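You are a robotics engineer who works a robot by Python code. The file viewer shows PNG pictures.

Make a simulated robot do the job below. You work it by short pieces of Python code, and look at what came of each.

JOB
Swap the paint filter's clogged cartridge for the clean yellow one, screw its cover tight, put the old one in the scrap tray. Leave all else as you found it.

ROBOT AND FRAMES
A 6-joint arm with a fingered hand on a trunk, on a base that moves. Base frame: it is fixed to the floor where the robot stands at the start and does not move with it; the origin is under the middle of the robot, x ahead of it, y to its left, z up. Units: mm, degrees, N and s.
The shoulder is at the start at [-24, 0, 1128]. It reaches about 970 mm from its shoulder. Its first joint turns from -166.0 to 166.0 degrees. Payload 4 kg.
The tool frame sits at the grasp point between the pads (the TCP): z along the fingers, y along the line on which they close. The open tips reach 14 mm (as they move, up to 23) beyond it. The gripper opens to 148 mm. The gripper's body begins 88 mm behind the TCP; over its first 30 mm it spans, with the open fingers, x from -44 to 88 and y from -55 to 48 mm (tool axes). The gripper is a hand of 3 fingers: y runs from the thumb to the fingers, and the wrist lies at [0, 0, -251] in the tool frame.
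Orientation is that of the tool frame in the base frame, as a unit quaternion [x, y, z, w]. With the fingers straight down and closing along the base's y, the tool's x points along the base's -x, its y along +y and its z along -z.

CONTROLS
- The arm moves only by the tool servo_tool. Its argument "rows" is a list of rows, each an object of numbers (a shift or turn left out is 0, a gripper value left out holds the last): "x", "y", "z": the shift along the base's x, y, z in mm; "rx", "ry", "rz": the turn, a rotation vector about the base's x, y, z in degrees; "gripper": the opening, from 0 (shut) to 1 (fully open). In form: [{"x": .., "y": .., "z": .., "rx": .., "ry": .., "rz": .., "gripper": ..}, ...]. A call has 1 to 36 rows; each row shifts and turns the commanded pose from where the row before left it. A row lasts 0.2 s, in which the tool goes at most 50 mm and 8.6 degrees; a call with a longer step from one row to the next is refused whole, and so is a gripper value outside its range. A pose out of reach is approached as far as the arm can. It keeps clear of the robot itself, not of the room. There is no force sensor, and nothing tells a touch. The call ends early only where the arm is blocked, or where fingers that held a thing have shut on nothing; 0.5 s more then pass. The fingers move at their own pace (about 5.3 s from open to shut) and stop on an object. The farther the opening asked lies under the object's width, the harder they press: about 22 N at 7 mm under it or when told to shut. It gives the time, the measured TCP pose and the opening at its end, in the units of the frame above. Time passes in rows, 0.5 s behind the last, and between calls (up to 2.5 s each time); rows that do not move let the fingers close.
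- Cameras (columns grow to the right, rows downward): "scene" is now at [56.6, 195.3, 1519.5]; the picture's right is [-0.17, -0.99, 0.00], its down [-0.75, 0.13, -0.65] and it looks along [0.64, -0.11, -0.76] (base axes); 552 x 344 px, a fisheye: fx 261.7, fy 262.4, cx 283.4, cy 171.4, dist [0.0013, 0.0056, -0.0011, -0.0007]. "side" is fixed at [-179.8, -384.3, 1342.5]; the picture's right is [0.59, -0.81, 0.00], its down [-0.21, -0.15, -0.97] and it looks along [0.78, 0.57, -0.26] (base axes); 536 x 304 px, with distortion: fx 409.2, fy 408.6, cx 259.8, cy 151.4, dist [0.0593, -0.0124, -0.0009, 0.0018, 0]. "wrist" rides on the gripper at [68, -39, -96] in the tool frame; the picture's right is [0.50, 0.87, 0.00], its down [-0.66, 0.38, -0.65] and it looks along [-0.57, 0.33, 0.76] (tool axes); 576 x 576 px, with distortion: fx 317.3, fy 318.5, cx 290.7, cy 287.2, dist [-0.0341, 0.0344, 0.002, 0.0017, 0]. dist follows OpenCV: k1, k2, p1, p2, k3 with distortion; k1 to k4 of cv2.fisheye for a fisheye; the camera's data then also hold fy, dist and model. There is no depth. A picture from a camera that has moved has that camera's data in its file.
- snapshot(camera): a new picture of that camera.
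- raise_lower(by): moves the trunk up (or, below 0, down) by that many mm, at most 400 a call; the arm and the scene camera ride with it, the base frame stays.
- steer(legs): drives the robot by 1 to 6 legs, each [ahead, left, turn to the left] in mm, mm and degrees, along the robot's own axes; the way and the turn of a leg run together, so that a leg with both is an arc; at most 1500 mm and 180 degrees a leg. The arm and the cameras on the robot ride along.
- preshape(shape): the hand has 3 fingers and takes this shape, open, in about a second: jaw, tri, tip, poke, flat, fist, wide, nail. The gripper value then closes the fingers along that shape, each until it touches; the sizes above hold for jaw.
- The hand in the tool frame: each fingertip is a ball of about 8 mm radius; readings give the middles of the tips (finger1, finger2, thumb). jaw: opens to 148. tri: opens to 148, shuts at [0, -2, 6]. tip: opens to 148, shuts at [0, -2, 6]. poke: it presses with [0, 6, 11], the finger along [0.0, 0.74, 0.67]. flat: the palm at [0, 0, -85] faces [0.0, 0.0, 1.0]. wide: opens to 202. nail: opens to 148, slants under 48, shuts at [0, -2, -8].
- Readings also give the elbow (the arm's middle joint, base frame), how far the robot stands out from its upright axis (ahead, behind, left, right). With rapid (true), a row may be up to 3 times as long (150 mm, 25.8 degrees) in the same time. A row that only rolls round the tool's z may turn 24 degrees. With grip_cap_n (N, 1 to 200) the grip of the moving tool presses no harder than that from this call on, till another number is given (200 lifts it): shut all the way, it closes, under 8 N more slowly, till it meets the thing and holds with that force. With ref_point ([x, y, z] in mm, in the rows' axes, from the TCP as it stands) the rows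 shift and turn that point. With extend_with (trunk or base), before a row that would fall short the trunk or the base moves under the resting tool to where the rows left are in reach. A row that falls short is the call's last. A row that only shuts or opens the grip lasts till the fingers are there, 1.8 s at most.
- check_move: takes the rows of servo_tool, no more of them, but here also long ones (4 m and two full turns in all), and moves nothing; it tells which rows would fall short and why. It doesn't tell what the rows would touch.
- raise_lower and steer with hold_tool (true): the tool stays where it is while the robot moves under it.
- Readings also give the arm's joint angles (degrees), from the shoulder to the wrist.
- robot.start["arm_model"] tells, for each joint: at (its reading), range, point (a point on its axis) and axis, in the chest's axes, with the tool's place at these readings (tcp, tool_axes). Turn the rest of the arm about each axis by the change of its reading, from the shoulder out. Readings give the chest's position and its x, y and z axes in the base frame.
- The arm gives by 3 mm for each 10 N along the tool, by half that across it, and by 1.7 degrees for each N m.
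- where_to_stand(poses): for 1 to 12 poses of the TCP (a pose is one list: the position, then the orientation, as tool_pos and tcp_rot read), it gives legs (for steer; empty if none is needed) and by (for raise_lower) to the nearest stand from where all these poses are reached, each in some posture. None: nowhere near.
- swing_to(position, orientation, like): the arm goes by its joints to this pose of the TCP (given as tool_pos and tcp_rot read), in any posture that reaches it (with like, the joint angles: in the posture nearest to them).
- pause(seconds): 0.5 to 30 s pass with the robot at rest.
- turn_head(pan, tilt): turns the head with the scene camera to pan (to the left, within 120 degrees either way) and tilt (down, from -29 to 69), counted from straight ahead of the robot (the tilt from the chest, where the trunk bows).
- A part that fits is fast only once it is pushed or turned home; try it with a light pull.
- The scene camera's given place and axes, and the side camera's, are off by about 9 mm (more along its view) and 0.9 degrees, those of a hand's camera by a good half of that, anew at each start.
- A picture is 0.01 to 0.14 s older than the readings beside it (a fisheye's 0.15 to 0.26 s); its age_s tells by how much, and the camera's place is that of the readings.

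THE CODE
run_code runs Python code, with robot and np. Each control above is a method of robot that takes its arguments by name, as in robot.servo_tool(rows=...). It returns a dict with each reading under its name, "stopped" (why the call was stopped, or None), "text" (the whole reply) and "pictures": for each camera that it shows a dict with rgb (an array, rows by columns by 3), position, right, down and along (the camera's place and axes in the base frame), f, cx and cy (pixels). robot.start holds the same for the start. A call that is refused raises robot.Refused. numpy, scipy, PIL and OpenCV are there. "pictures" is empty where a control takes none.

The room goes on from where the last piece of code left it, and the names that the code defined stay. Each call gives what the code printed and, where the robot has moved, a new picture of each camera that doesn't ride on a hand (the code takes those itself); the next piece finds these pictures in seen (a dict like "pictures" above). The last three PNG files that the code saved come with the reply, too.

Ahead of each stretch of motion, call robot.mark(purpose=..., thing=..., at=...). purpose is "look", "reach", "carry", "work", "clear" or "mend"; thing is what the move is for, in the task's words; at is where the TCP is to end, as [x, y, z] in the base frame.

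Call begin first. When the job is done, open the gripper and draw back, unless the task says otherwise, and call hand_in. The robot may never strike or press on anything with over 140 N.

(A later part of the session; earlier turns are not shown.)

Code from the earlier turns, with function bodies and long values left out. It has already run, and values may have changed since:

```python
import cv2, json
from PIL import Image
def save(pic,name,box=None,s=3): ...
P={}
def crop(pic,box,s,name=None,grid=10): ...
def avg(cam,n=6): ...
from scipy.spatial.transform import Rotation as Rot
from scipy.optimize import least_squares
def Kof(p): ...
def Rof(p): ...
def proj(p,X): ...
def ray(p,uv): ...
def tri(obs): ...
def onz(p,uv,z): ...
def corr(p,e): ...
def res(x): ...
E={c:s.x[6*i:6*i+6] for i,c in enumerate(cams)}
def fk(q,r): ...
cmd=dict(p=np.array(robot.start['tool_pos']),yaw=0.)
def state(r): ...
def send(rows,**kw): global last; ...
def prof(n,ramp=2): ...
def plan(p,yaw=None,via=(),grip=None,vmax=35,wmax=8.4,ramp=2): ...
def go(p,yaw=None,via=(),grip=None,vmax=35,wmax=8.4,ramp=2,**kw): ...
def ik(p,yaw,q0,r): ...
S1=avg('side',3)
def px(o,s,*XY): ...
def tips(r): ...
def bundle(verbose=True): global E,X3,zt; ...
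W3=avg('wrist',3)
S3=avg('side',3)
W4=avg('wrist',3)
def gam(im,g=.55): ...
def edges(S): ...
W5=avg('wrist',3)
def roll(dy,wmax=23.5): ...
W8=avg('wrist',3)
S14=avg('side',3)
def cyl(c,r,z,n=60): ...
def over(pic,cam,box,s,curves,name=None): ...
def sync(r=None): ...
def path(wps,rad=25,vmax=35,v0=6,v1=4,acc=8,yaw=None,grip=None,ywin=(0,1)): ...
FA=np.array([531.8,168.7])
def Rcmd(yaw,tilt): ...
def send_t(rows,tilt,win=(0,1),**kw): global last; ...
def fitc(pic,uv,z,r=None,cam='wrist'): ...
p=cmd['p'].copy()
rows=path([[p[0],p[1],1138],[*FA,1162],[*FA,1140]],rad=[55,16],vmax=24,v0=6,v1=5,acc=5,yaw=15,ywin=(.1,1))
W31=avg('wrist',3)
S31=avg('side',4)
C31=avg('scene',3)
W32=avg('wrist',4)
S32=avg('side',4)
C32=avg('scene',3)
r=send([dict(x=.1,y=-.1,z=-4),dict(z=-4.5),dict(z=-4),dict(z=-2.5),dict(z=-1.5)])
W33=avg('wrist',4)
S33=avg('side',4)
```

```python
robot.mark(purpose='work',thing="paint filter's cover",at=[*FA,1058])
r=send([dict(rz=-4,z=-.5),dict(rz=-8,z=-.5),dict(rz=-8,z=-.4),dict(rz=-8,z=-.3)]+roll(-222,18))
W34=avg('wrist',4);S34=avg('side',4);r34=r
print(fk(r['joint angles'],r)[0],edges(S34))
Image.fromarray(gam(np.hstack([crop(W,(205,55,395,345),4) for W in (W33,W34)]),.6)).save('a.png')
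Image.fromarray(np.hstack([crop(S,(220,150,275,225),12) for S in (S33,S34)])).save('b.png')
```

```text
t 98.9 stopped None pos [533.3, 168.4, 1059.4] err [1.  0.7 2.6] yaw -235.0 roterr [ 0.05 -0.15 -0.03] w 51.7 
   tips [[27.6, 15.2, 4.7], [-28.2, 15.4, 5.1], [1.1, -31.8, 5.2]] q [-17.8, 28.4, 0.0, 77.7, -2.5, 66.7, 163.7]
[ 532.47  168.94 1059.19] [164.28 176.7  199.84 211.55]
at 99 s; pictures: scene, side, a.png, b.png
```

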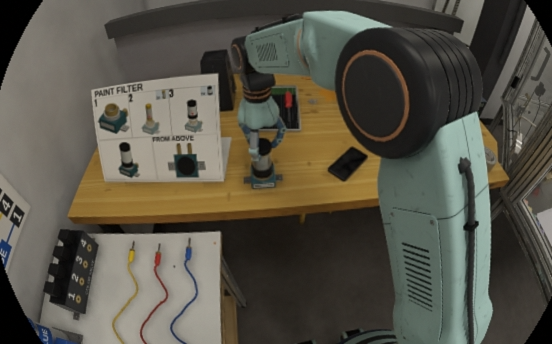

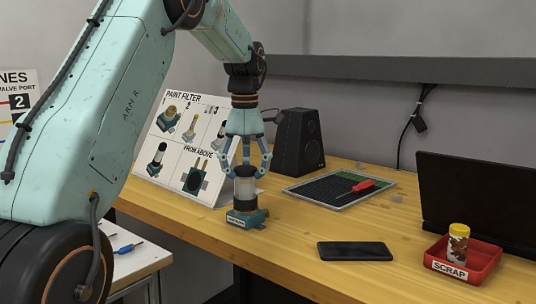

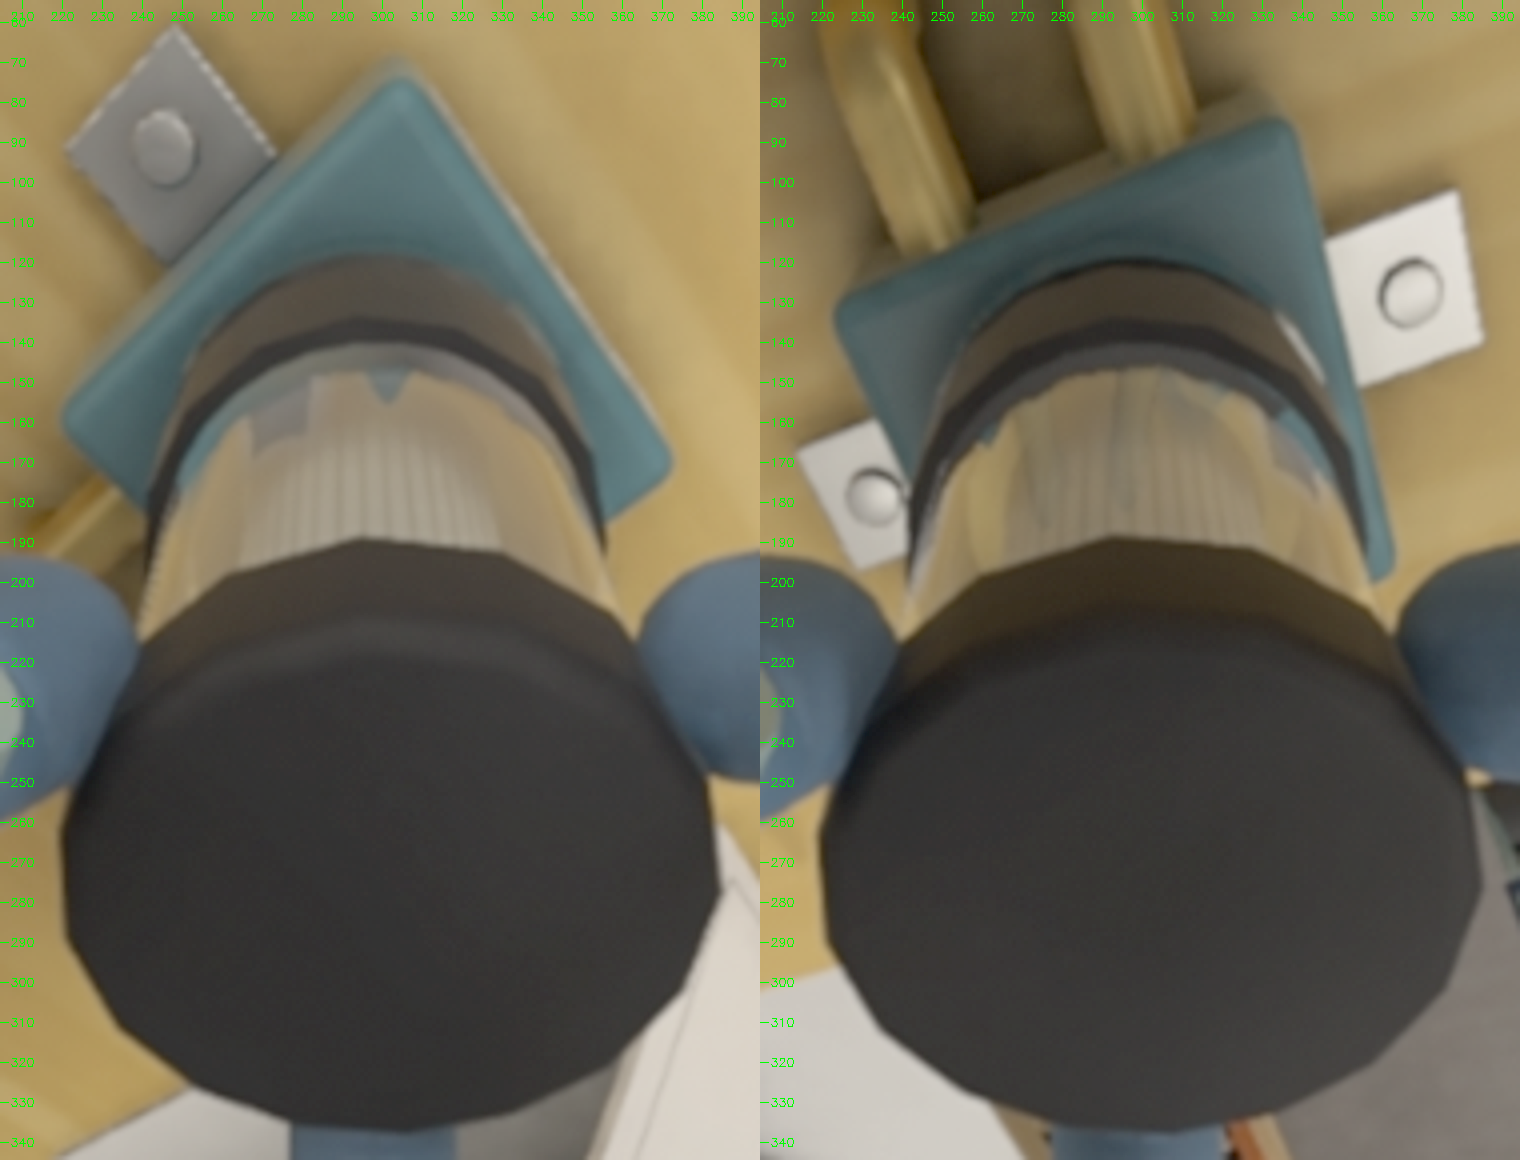

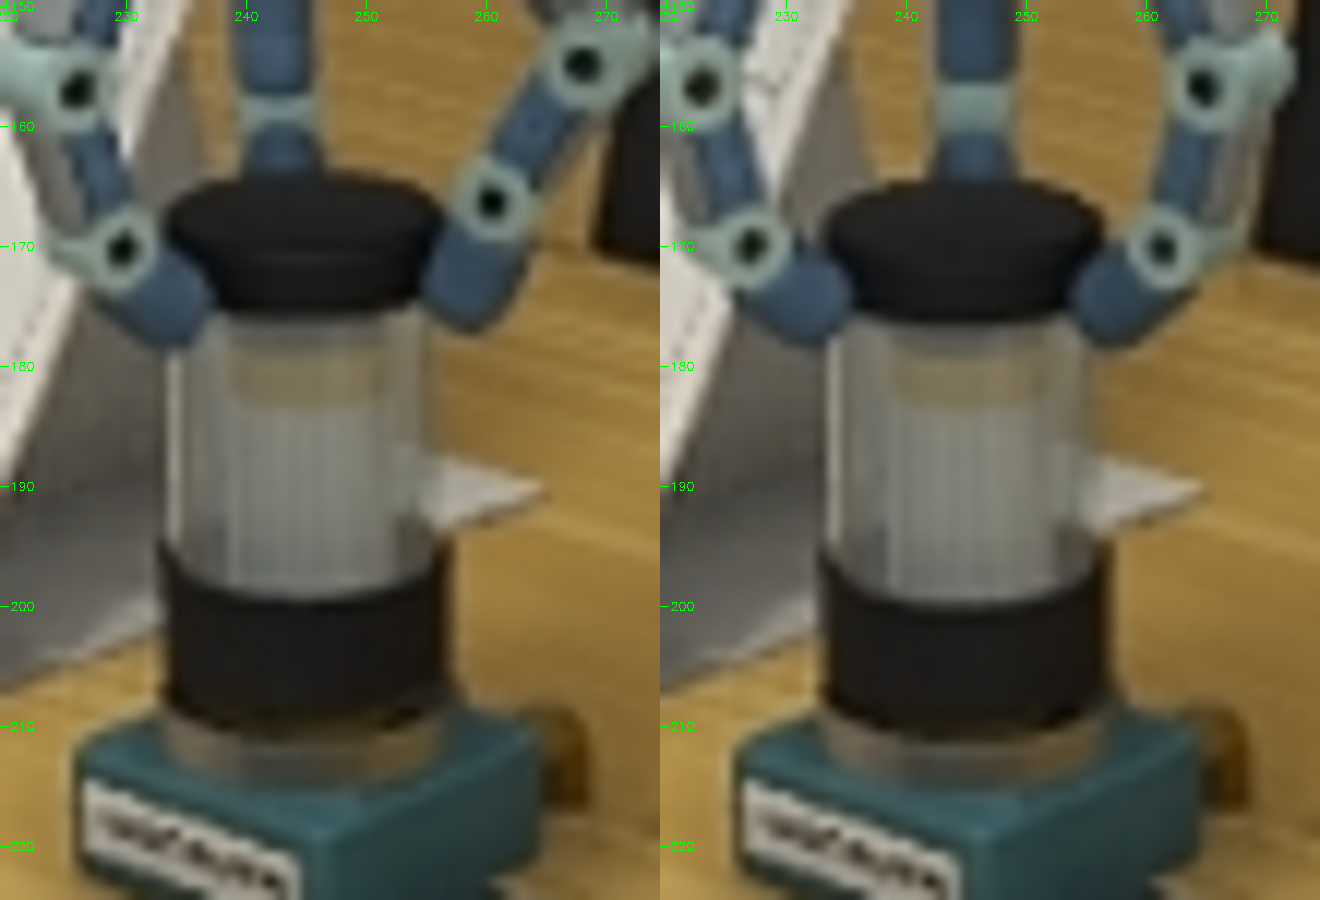

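```python
robot.mark(purpose='work',thing="paint filter's cover",at=[*FA,1058])
r=send([dict(z=1.5),dict(gripper=66/148),dict(x=-.7,y=.6,z=2.5,rz=6)]+roll(322)+[dict(gripper=44/148)])
W35=avg('wrist',3)
r=send([dict(rz=-4,z=-.7),dict(rz=-8,z=-.8)]+roll(-316,20))
W36=avg('wrist',3);S36=avg('side',4);r36=r;print(edges(S36))
Image.fromarray(gam(np.hstack([crop(W,(205,55,395,345),4) for W in (W35,W36)]),.6)).save('a.png')
if r['stopped'] is None and edges(S36)[1]>177.2:
    r=send([dict(gripper=66/148),dict(z=-.3,rz=6)]+roll(322)+[dict(gripper=44/148)])
    W37=avg('wrist',3)
    r=send([dict(rz=-4,z=-.7),dict(rz=-8,z=-.8)]+roll(-316,20))
    W38=avg('wrist',3);S38=avg('side',4);r38=r;print(edges(S38))
    Image.fromarray(gam(np.hstack([crop(W,(205,55,395,345),4) for W in (W37,W38)]),.6)).save('b.png')
    Image.fromarray(np.hstack([crop(S,(220,150,275,225),10) for S in (S36,S38,S3)])).save('c.png')
```

```text
t 104.4 stopped None pos [531.0, 168.8, 1061.5] err [-0.6  0.5  0.7] yaw 93.0 roterr [ 0.32  0.17 -0.  ] w 52.5 
   tips [[27.8, 15.7, 4.4], [-28.2, 15.4, 5.1], [0.9, -32.5, 5.1]] q [-17.6, 28.2, 0.0, 77.4, -2.0, 67.3, -164.7]
t 108.6 stopped None pos [531.7, 169.7, 1061.6] err [0.1 1.4 2.3] yaw -235.0 roterr [ 0.21  0.15 -0.28] w 51.9 
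   tips [[27.8, 15.7, 4.4], [-28.2, 15.4, 5.1], [0.3, -32.3, 4.3]] q [-17.7, 28.4, 0.0, 77.4, -2.2, 67.2, 163.7]
[164.86 177.46 200.62 211.54]
t 114.2 stopped None pos [531.4, 169.4, 1061.5] err [-0.2  1.1  2.5] yaw 93.0 roterr [-0.17  0.16 -0.41] w 52.9 
   tips [[27.2, 16.1, 4.7], [-28.2, 15.4, 5.1], [0.5, -33.1, 5.0]] q [-17.8, 28.5, 0.0, 77.4, -2.5, 67.3, -164.1]
t 118.4 stopped None pos [531.9, 169.1, 1057.6] err [0.3 0.8 0.1] yaw -235.0 roterr [ 0.    0.26 -0.28] w 52.9 
   tips [[27.2, 16.1, 4.7], [-28.2, 15.4, 5.1], [0.5, -33.1, 5.0]] q [-17.8, 28.5, 0.0, 77.6, -2.4, 67.0, 163.9]
[165.76 178.63 201.27 211.48]
at 118 s; pictures: scene, side, a.png, b.png, c.png
```

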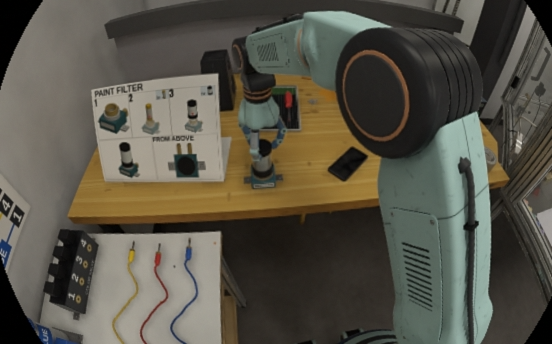

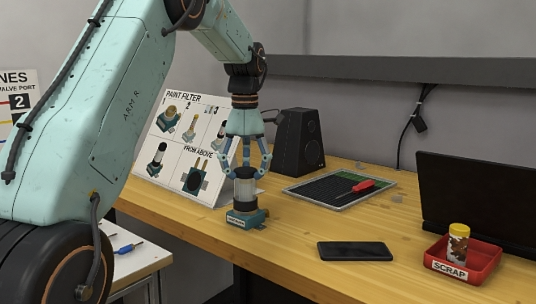

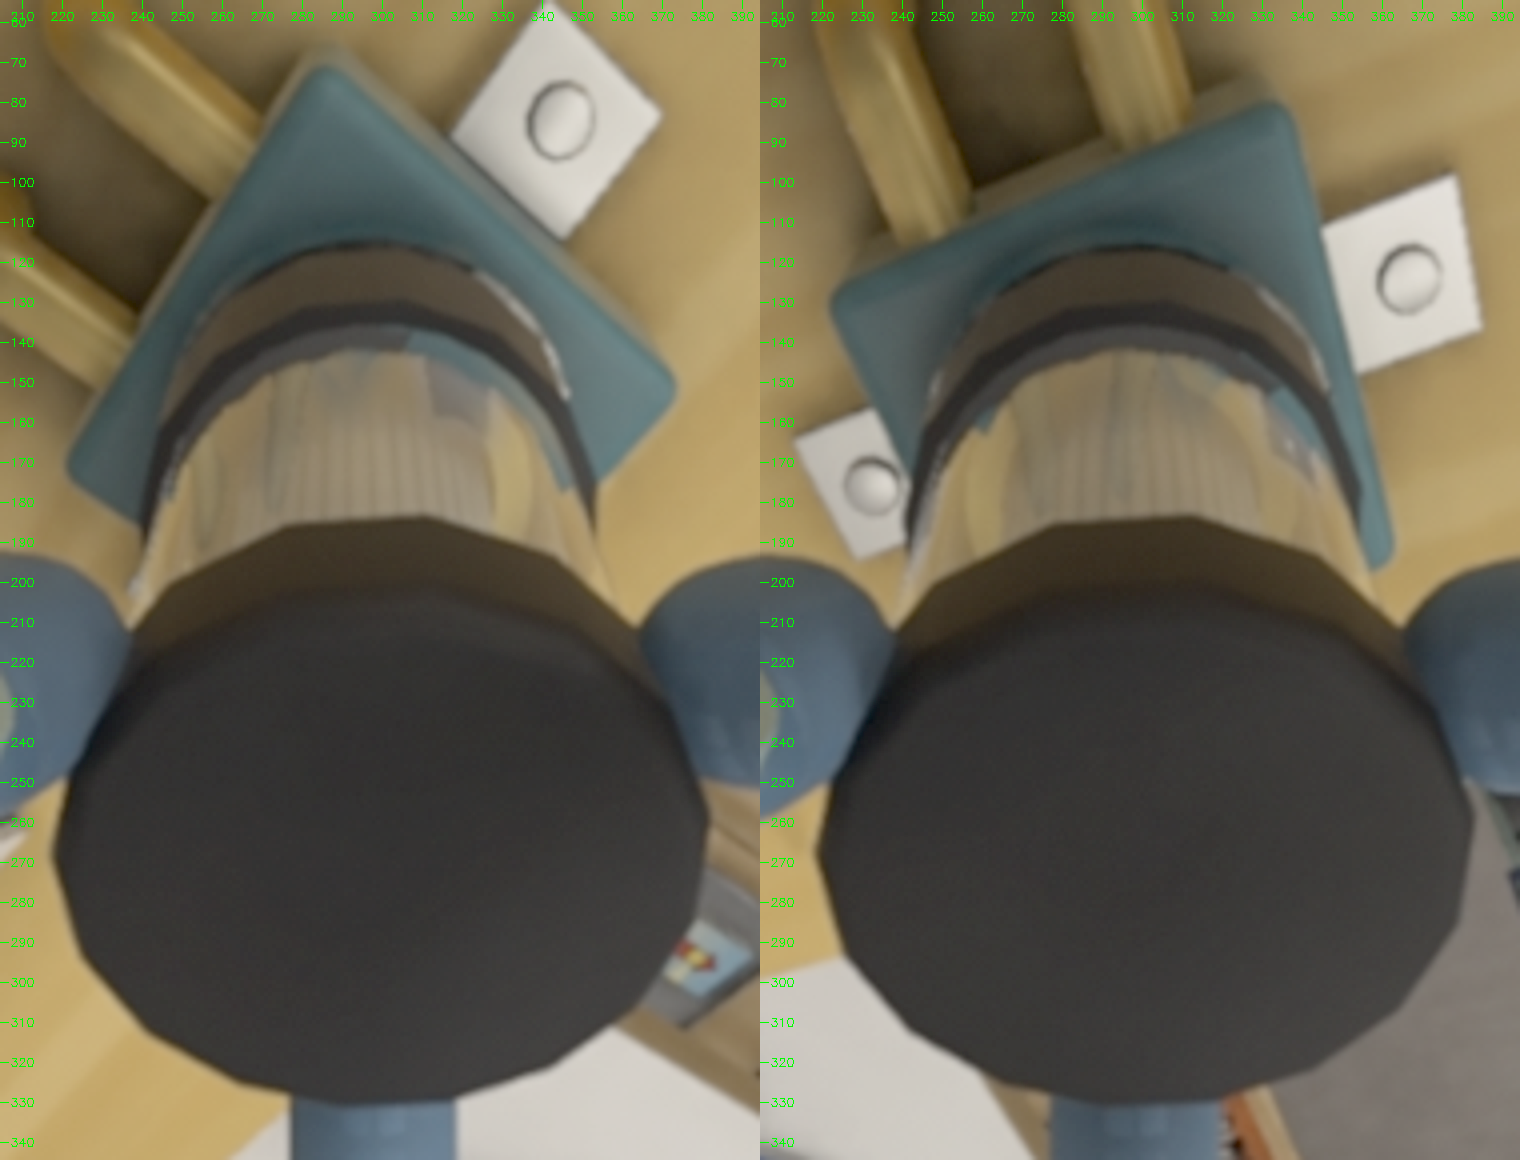

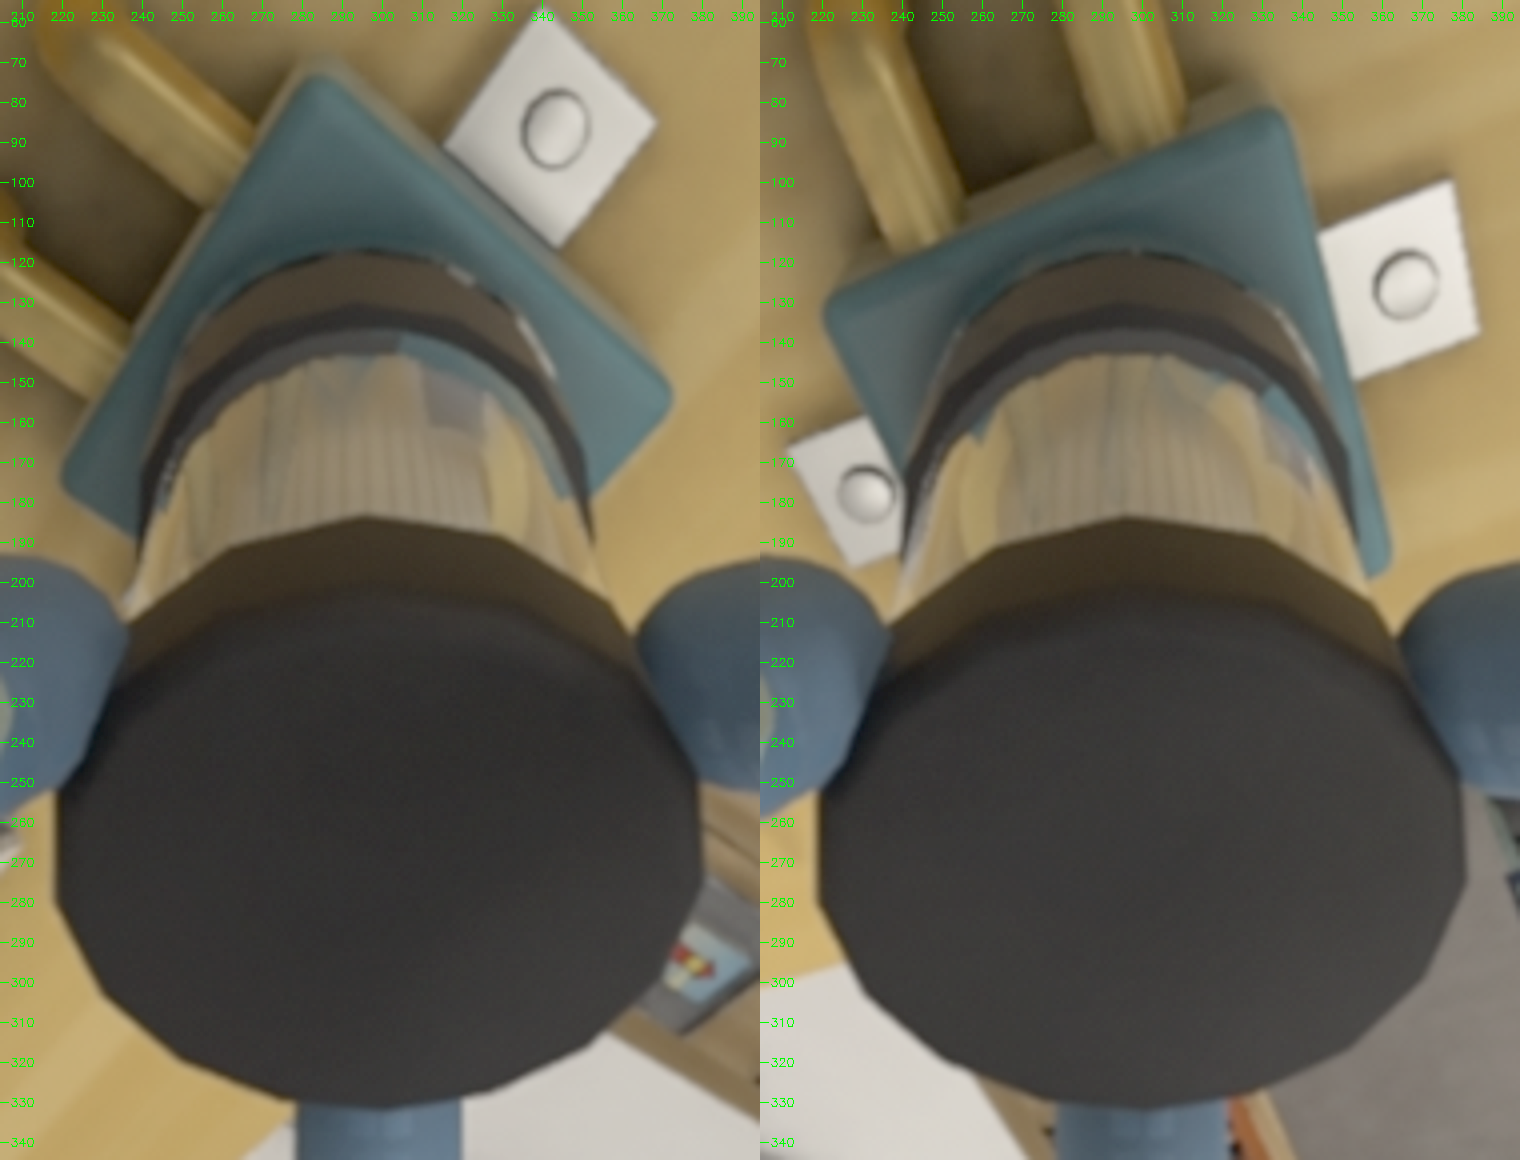

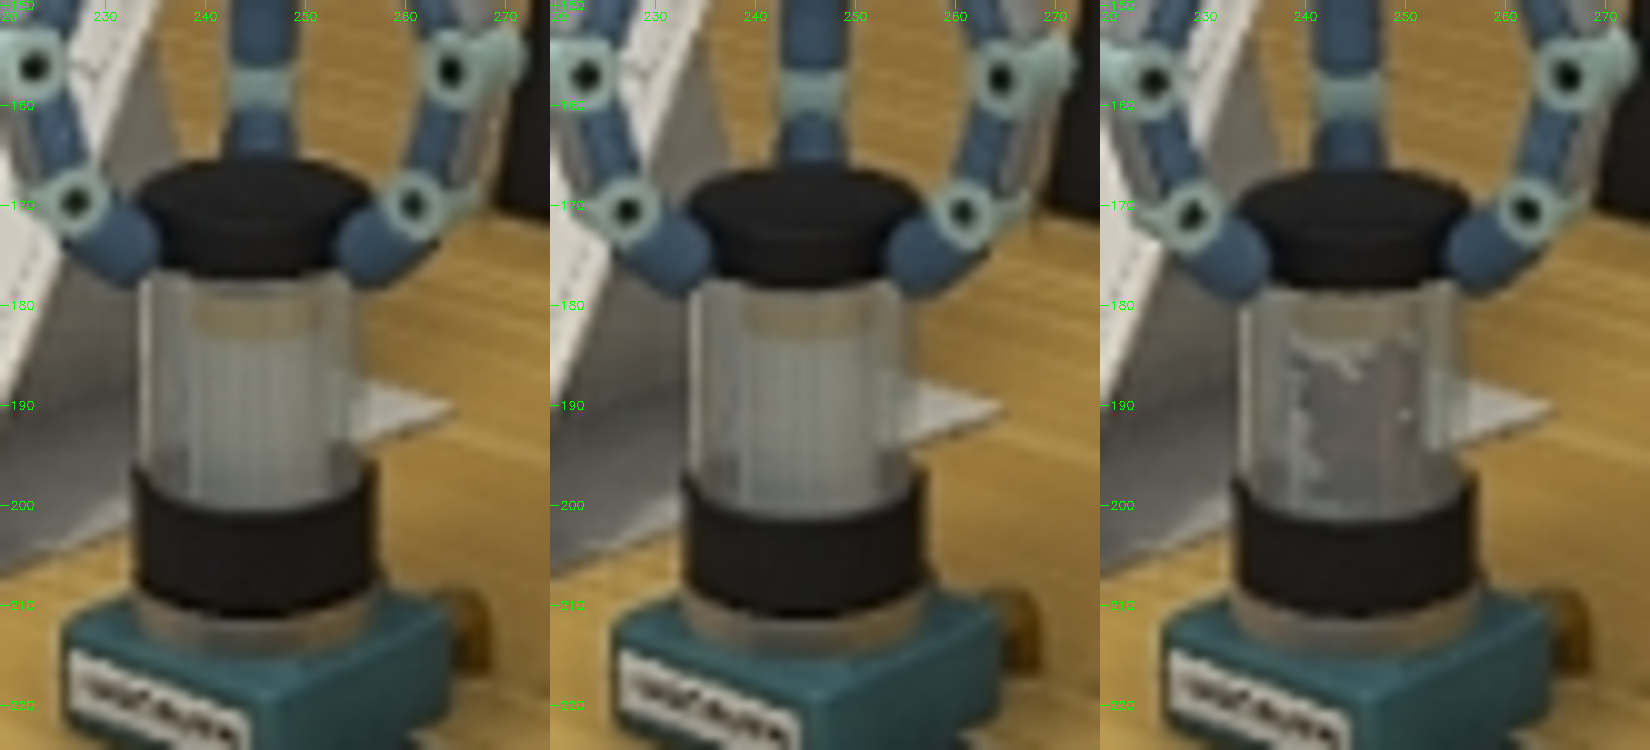

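```python
def facet(W):
    g=cv2.GaussianBlur(W['rgb'].astype(float).mean(2),(0,0),.7);uv=[]
    for x in range(250,350):
        y0=int(176+((x-299)/50)**2*14);d=-np.diff(g[y0:y0+18,x]);k=int(np.clip(np.argmax(d),2,len(d)-3));w=np.maximum(d[k-2:k+3],0)
        uv.append((x,y0+.5+(np.arange(k-2,k+3)*w).sum()/w.sum()))
    X=onz(corr(W3,E['wrist']),uv,1049)[:,:2];best=None
    for ph in np.arange(0,22.5,5.):
        def f(v):
            D=X-v[:2];a=(np.degrees(np.arctan2(D[:,1],D[:,0]))-v[2])%22.5-11.25
            return np.linalg.norm(D,axis=1)*np.cos(np.radians(a))-27.2
        s=least_squares(f,[532,168.5,ph],loss='soft_l1',f_scale=.1)
        if best is None or s.cost<best.cost:best=s
    return round(best.x[2]%22.5,1)
print([facet(W) for W in (W3,W4,W5,W35,W36,W37,W38)])
robot.mark(purpose='work',thing="paint filter's cover",at=[*FA,1057])
r=send([dict(gripper=66/148),dict(z=-.6,rz=6)]+roll(276)+[dict(gripper=42/148)])
W39=avg('wrist',3);f0=facet(W39);print(f0)
r=send([dict(rz=-4,z=-.5),dict(rz=-8,z=-.5)]+roll(-128,15))
Wl=[avg('wrist',3)];print(facet(Wl[-1]),edges(avg('side',4)))
def lag(r): return (Rot.from_quat(r['tcp_rot'])*Rcmd(cmd['yaw'],0).inv()).as_rotvec(degrees=True)[2]
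while r['stopped'] is None and lag(r)<.6 and abs((facet(Wl[-1])-f0+11.25)%22.5-11.25)<2 and cmd['yaw']>-215:
    r=send([dict(rz=-5),dict(rz=-6),dict(rz=-5)]);Wl.append(avg('wrist',3));print(facet(Wl[-1]),edges(avg('side',4)))
S40=avg('side',4)
Image.fromarray(gam(np.hstack([crop(W,(205,55,395,345),4) for W in (W39,Wl[-1])]),.6)).save('b.png')
Image.fromarray(np.hstack([crop(S,(220,150,275,225),10) for S in (S40,S3)])).save('c.png')
```

```text
[np.float64(17.6), np.float64(18.3), np.float64(17.4), np.float64(17.8), np.float64(17.7), np.float64(4.8), np.float64(4.8)]
t 123.6 stopped None pos [531.6, 169.5, 1057.5] err [0.  1.2 0.6] yaw 47.0 roterr [ 0.15 -0.06 -0.08] w 52.4 
   tips [[27.2, 16.1, 4.7], [-28.2, 15.4, 5.1], [0.5, -33.1, 5.0]] q [-17.8, 28.3, 0.0, 78.0, -2.4, 66.6, -118.4]
15.2
t 126.4 stopped None pos [532.3, 169.2, 1057.1] err [0.7 0.9 1.2] yaw -93.0 roterr [ 0.    0.   -0.08] w 52.6 
   tips [[28.1, 16.2, 5.8], [-28.6, 17.3, 4.5], [-0.6, -31.7, 5.2]] q [-17.8, 28.4, 0.0, 77.9, -2.5, 66.5, 21.7]
15.6 [166.31 178.79 201.57 211.4 ]
t 127.3 stopped None pos [532.4, 169.2, 1057.2] err [0.8 0.9 1.3] yaw -109.0 roterr [-0.12 -0.23  0.04] w 52.6 
   tips [[28.7, 14.9, 5.4], [-26.9, 16.5, 5.4], [0.1, -33.5, 4.9]] q [-17.8, 28.4, 0.0, 78.0, -2.6, 66.4, 37.6]
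17.4 [166.35 178.74 201.61 211.41]
at 127 s; pictures: scene, side, b.png, c.png
```

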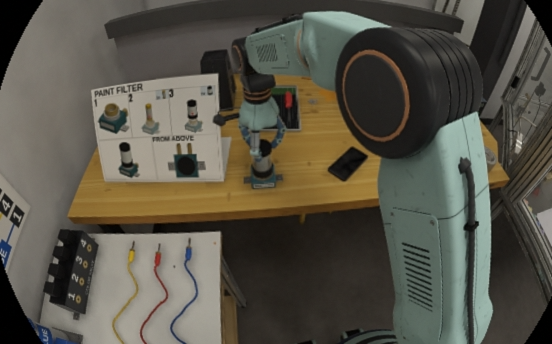

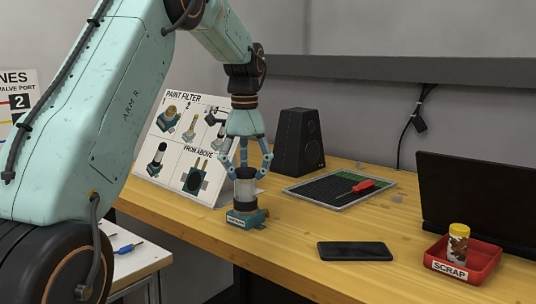

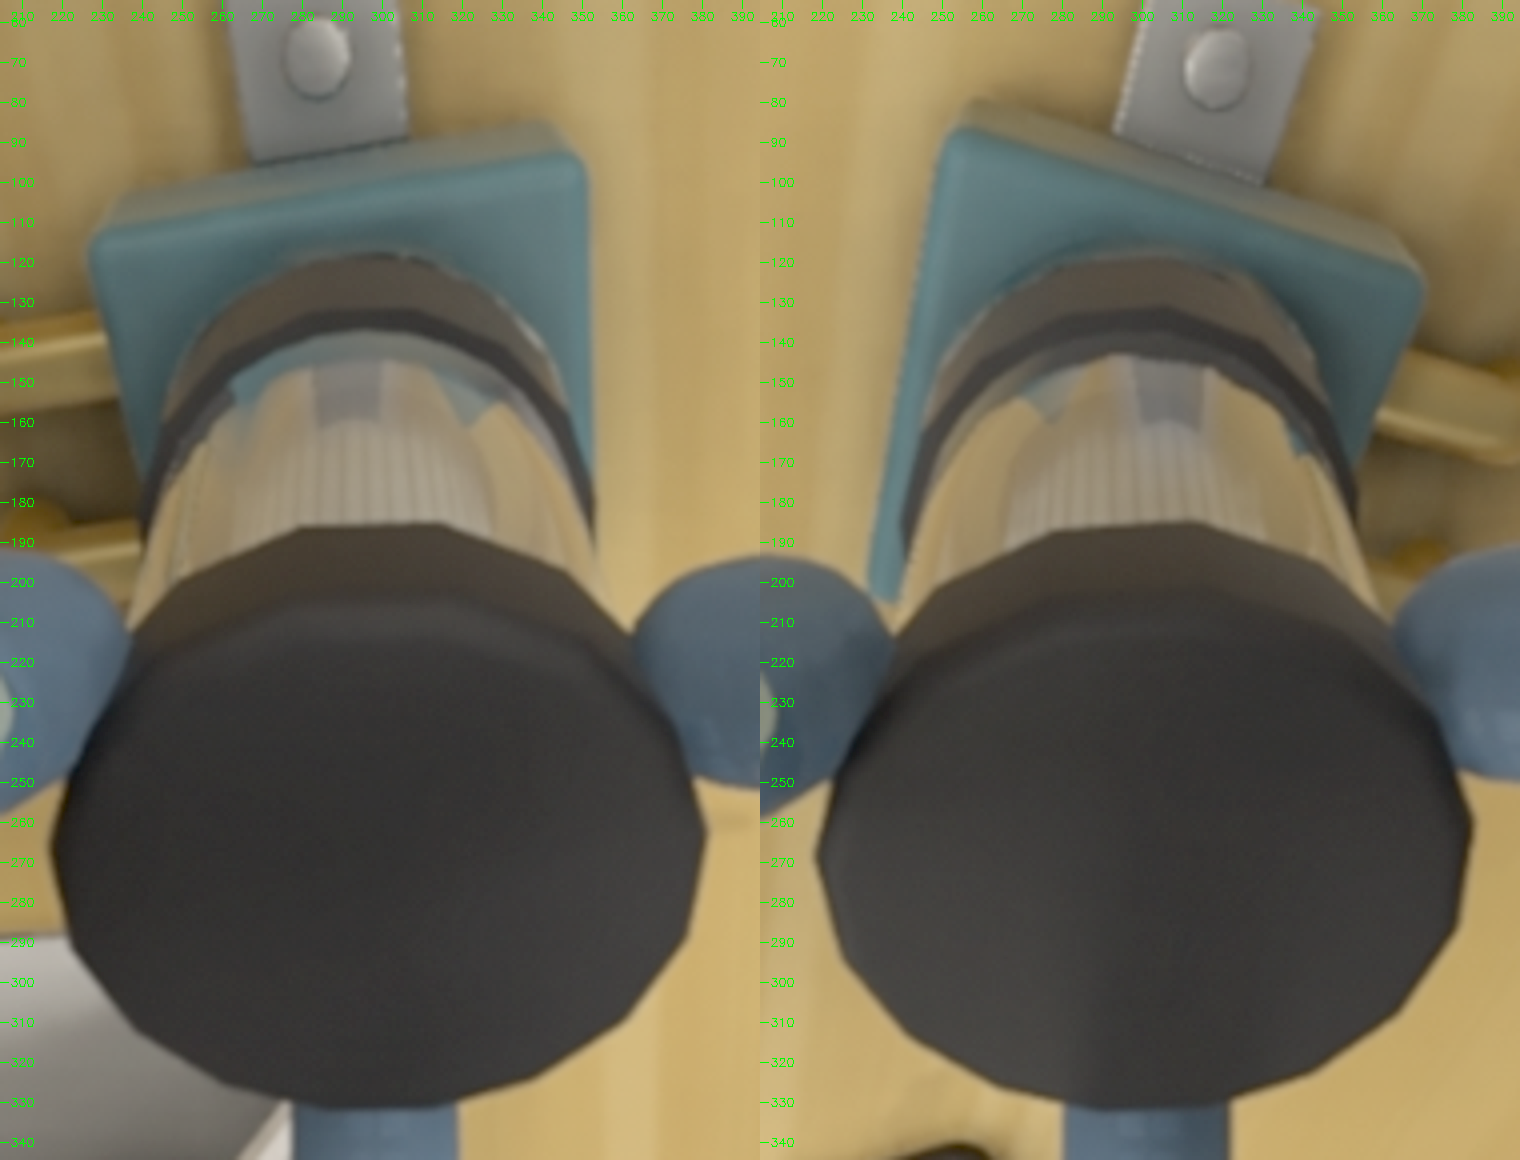

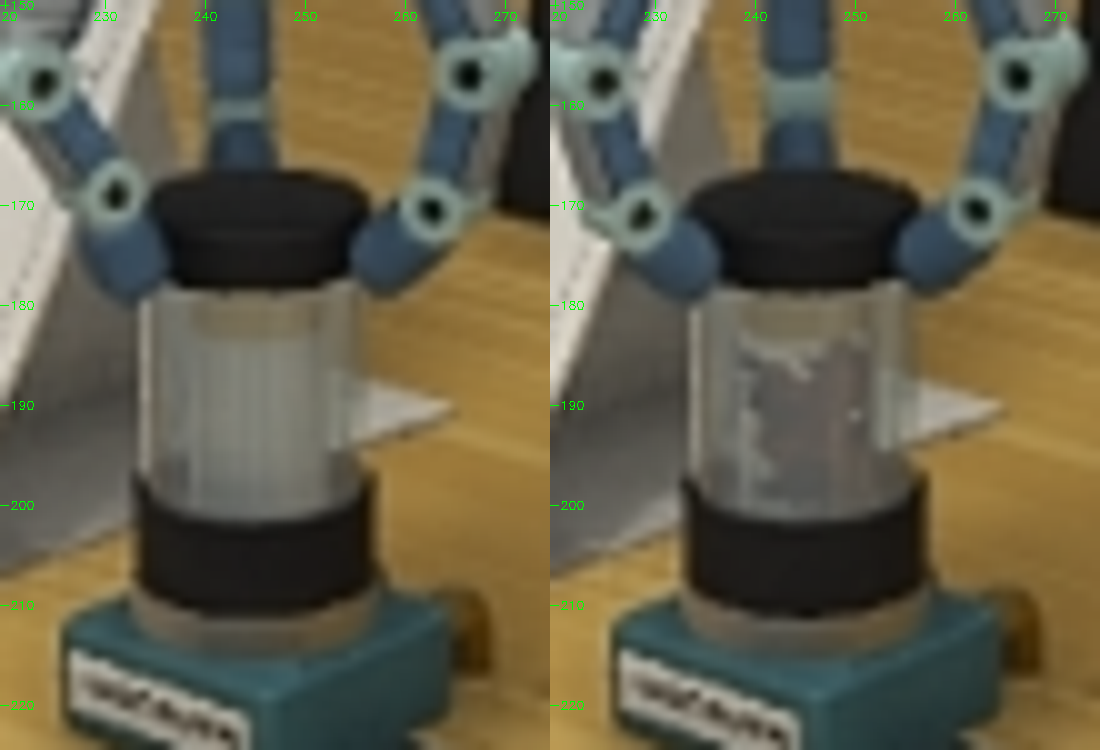

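```python
r=send([dict(rz=-5),dict(rz=-6),dict(rz=-5)]);Wl.append(avg('wrist',3));print(facet(Wl[-1]),edges(avg('side',4)))
d=(facet(Wl[-1])-facet(Wl[-2])+3)%22.5-3;print('cover lagged',d)
if d<12 and lag(r)<2:
    r=send([dict(rz=-4),dict(rz=-4),dict(rz=-4)]);Wl.append(avg('wrist',3));print(facet(Wl[-1]),edges(avg('side',4)))
    d=(facet(Wl[-1])-facet(Wl[-2])+3)%22.5-3;print('cover lagged',d)
Image.fromarray(gam(np.hstack([crop(W,(195,55,405,355),2.7) for W in Wl[-3:]]),.6)).save('b.png')
```

```text
t 128.3 stopped None pos [532.2, 169.0, 1057.1] err [0.6 0.7 1.2] yaw -125.0 roterr [-0.1  -0.31  0.18] w 52.6 
   tips [[28.5, 15.7, 5.3], [-27.9, 18.2, 4.8], [-0.1, -32.2, 4.6]] q [-17.9, 28.3, 0.0, 78.2, -2.7, 66.3, 53.6]
19.9 [166.3  178.79 201.68 211.49]
cover lagged 2.5
t 129.4 stopped None pos [532.6, 169.8, 1058.4] err [1.  1.5 2.5] yaw -137.0 roterr [-0.02 -0.26  0.69] w 52.6 
   tips [[28.9, 13.9, 4.6], [-25.5, 17.4, 4.3], [-0.4, -33.4, 4.4]] q [-17.8, 28.3, 0.0, 78.2, -2.6, 66.2, 64.9]
22.4 [166.3  178.83 201.67 211.57]
cover lagged 2.5
at 129 s; pictures: scene, side, b.png
```

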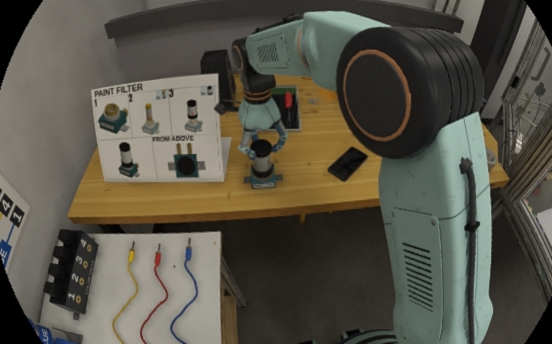

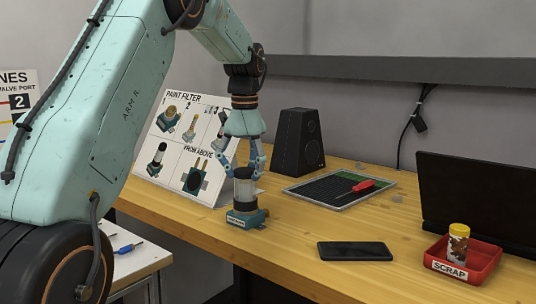

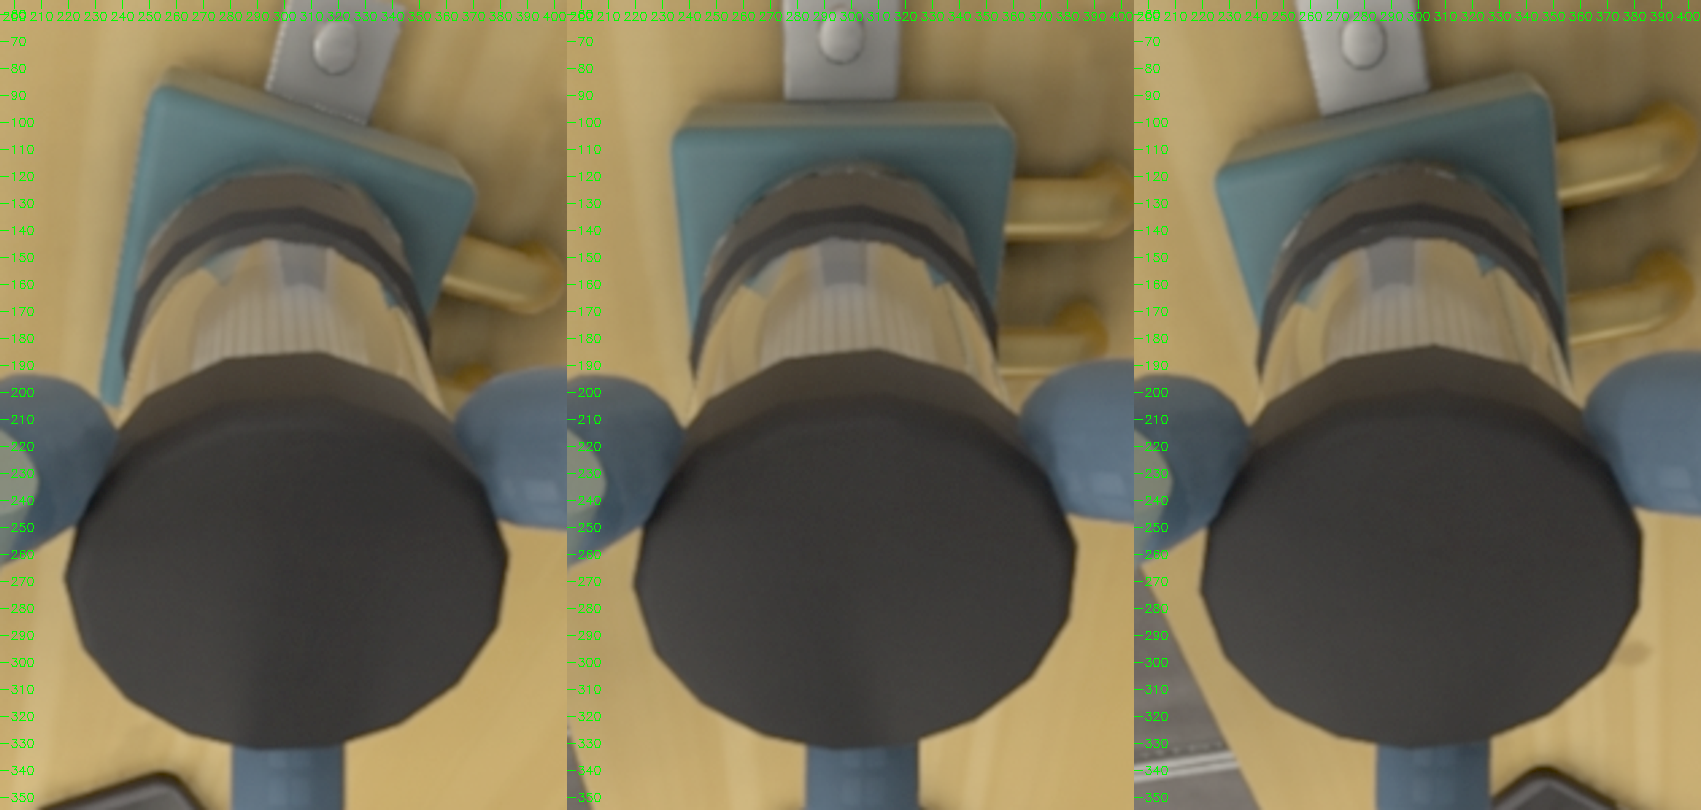

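```python
for i in range(2):
    r=send([dict(rz=-4),dict(rz=-4),dict(rz=-4)]);Wl.append(avg('wrist',3));print(facet(Wl[-1]),edges(avg('side',4)))
    d=(facet(Wl[-1])-facet(Wl[-2])+3)%22.5-3;print('cover lagged',d)
    if d>8 or lag(r)>1.6 or r['stopped']:break
Image.fromarray(gam(np.hstack([crop(W,(195,55,405,355),2.7) for W in Wl[-3:]]),.6)).save('b.png')
```

```text
t 130.5 stopped None pos [532.4, 169.2, 1057.5] err [0.8 0.9 1.6] yaw -149.0 roterr [ 0.17 -0.19  1.88] w 52.2 
   tips [[29.3, 10.0, 5.4], [-24.1, 20.9, 4.6], [-0.1, -31.7, 5.0]] q [-17.7, 28.4, 0.0, 78.0, -2.3, 66.4, 75.6]
10.4 [166.38 178.85 201.71 211.58]
cover lagged 10.500000000000002
at 130 s; pictures: scene, side, b.png
```

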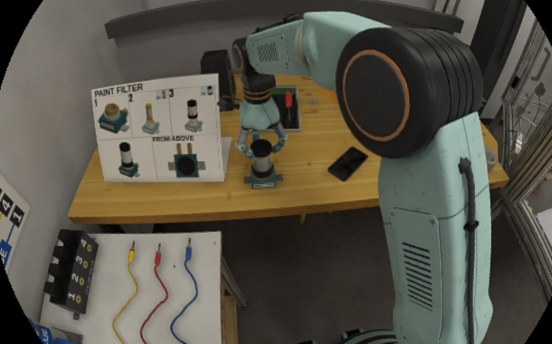

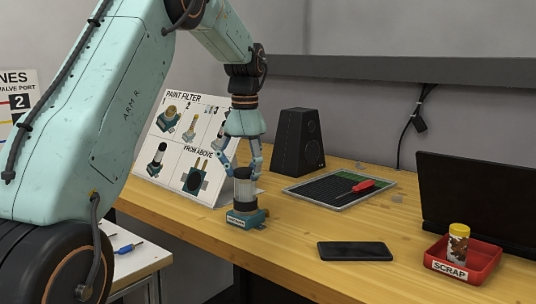

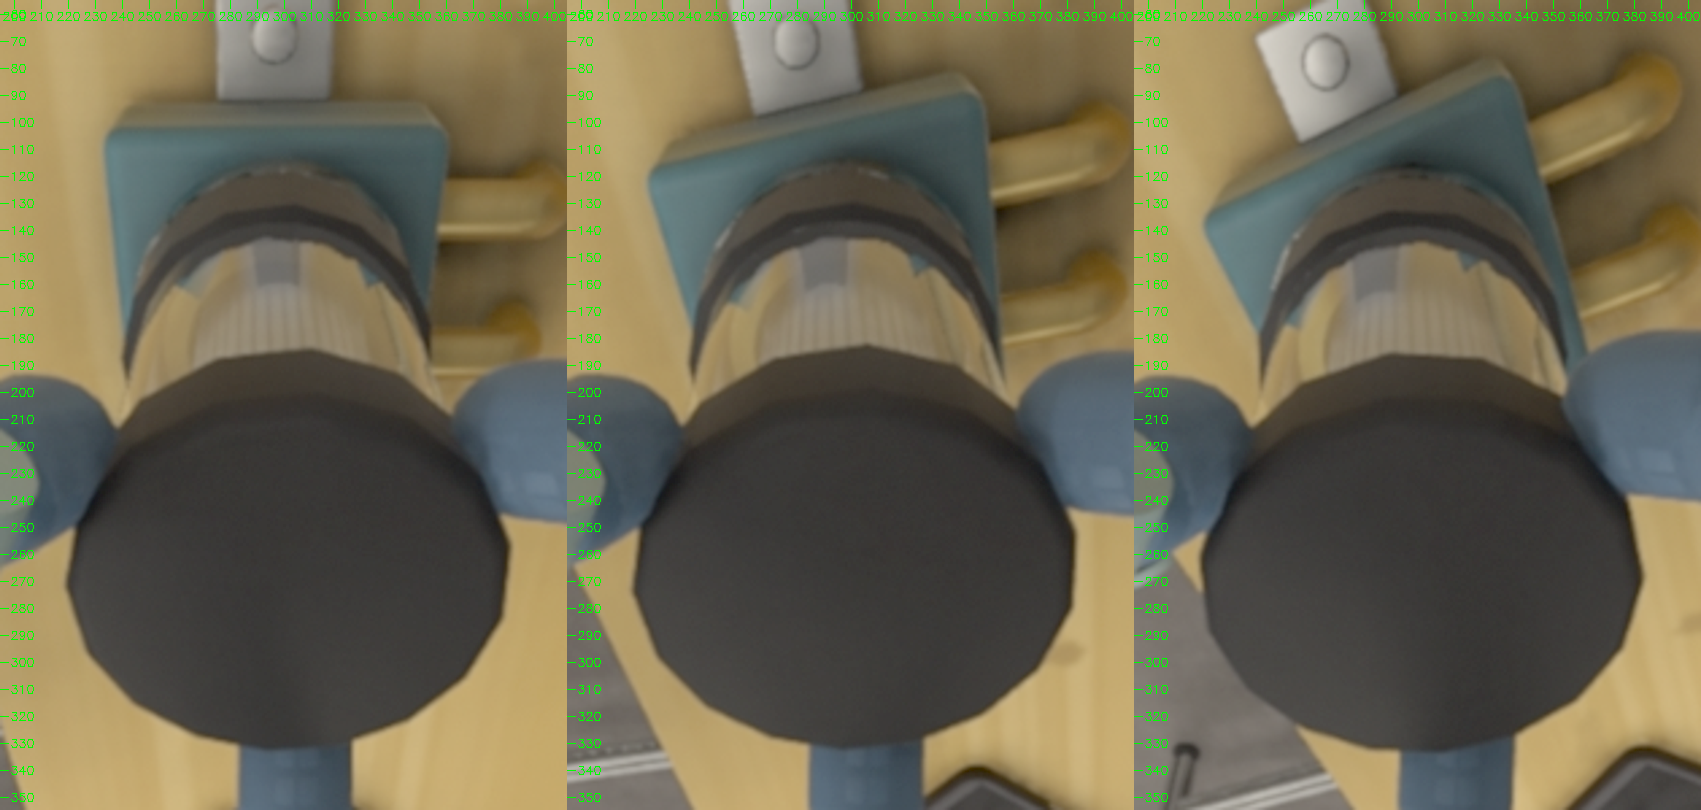

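```python
robot.mark(purpose='clear',thing="paint filter's cover",at=[470,90,1200])
rows=path([cmd['p']+[0,0,60],[470,90,1200]],rad=[35],vmax=30,v0=8,v1=6,acc=8,grip=148)
r=send([dict(gripper=70/148)]+rows+[dict(gripper=1.0)])
Sf=avg('side',4);Cf=avg('scene',4);Wf=avg('wrist',2);print(edges(Sf),edges(S1))
Image.fromarray(np.vstack([crop(S,(120,80,536,304),3.5,grid=0) for S in (P['side'],Sf)])).save('a.png')
Image.fromarray(np.vstack([crop(S,(60,40,520,240),3.5,grid=0) for S in (P['scene'],Cf)])).save('b.png')
Image.fromarray(np.hstack([crop(S,(220,155,275,235),11) for S in (P['side'],Sf)])).save('c.png')
```

```text
t 133.6 stopped None pos [470.4, 92.1, 1199.8] err [ 0.4  2.1 -0.2] yaw -149.0 roterr [ 0.14 -0.08 -0.15] w 147.7 
   tips [[70.5, 41.0, 5.3], [-70.9, 40.4, 5.2], [0.5, -82.1, 5.3]] q [-11.5, 11.0, 0.0, 81.5, -1.3, 80.1, 70.7]
[166.42 178.81 201.72 211.58] [166.39 178.8  201.66 211.54]
at 134 s; pictures: scene, side, a.png, b.png, c.png
```

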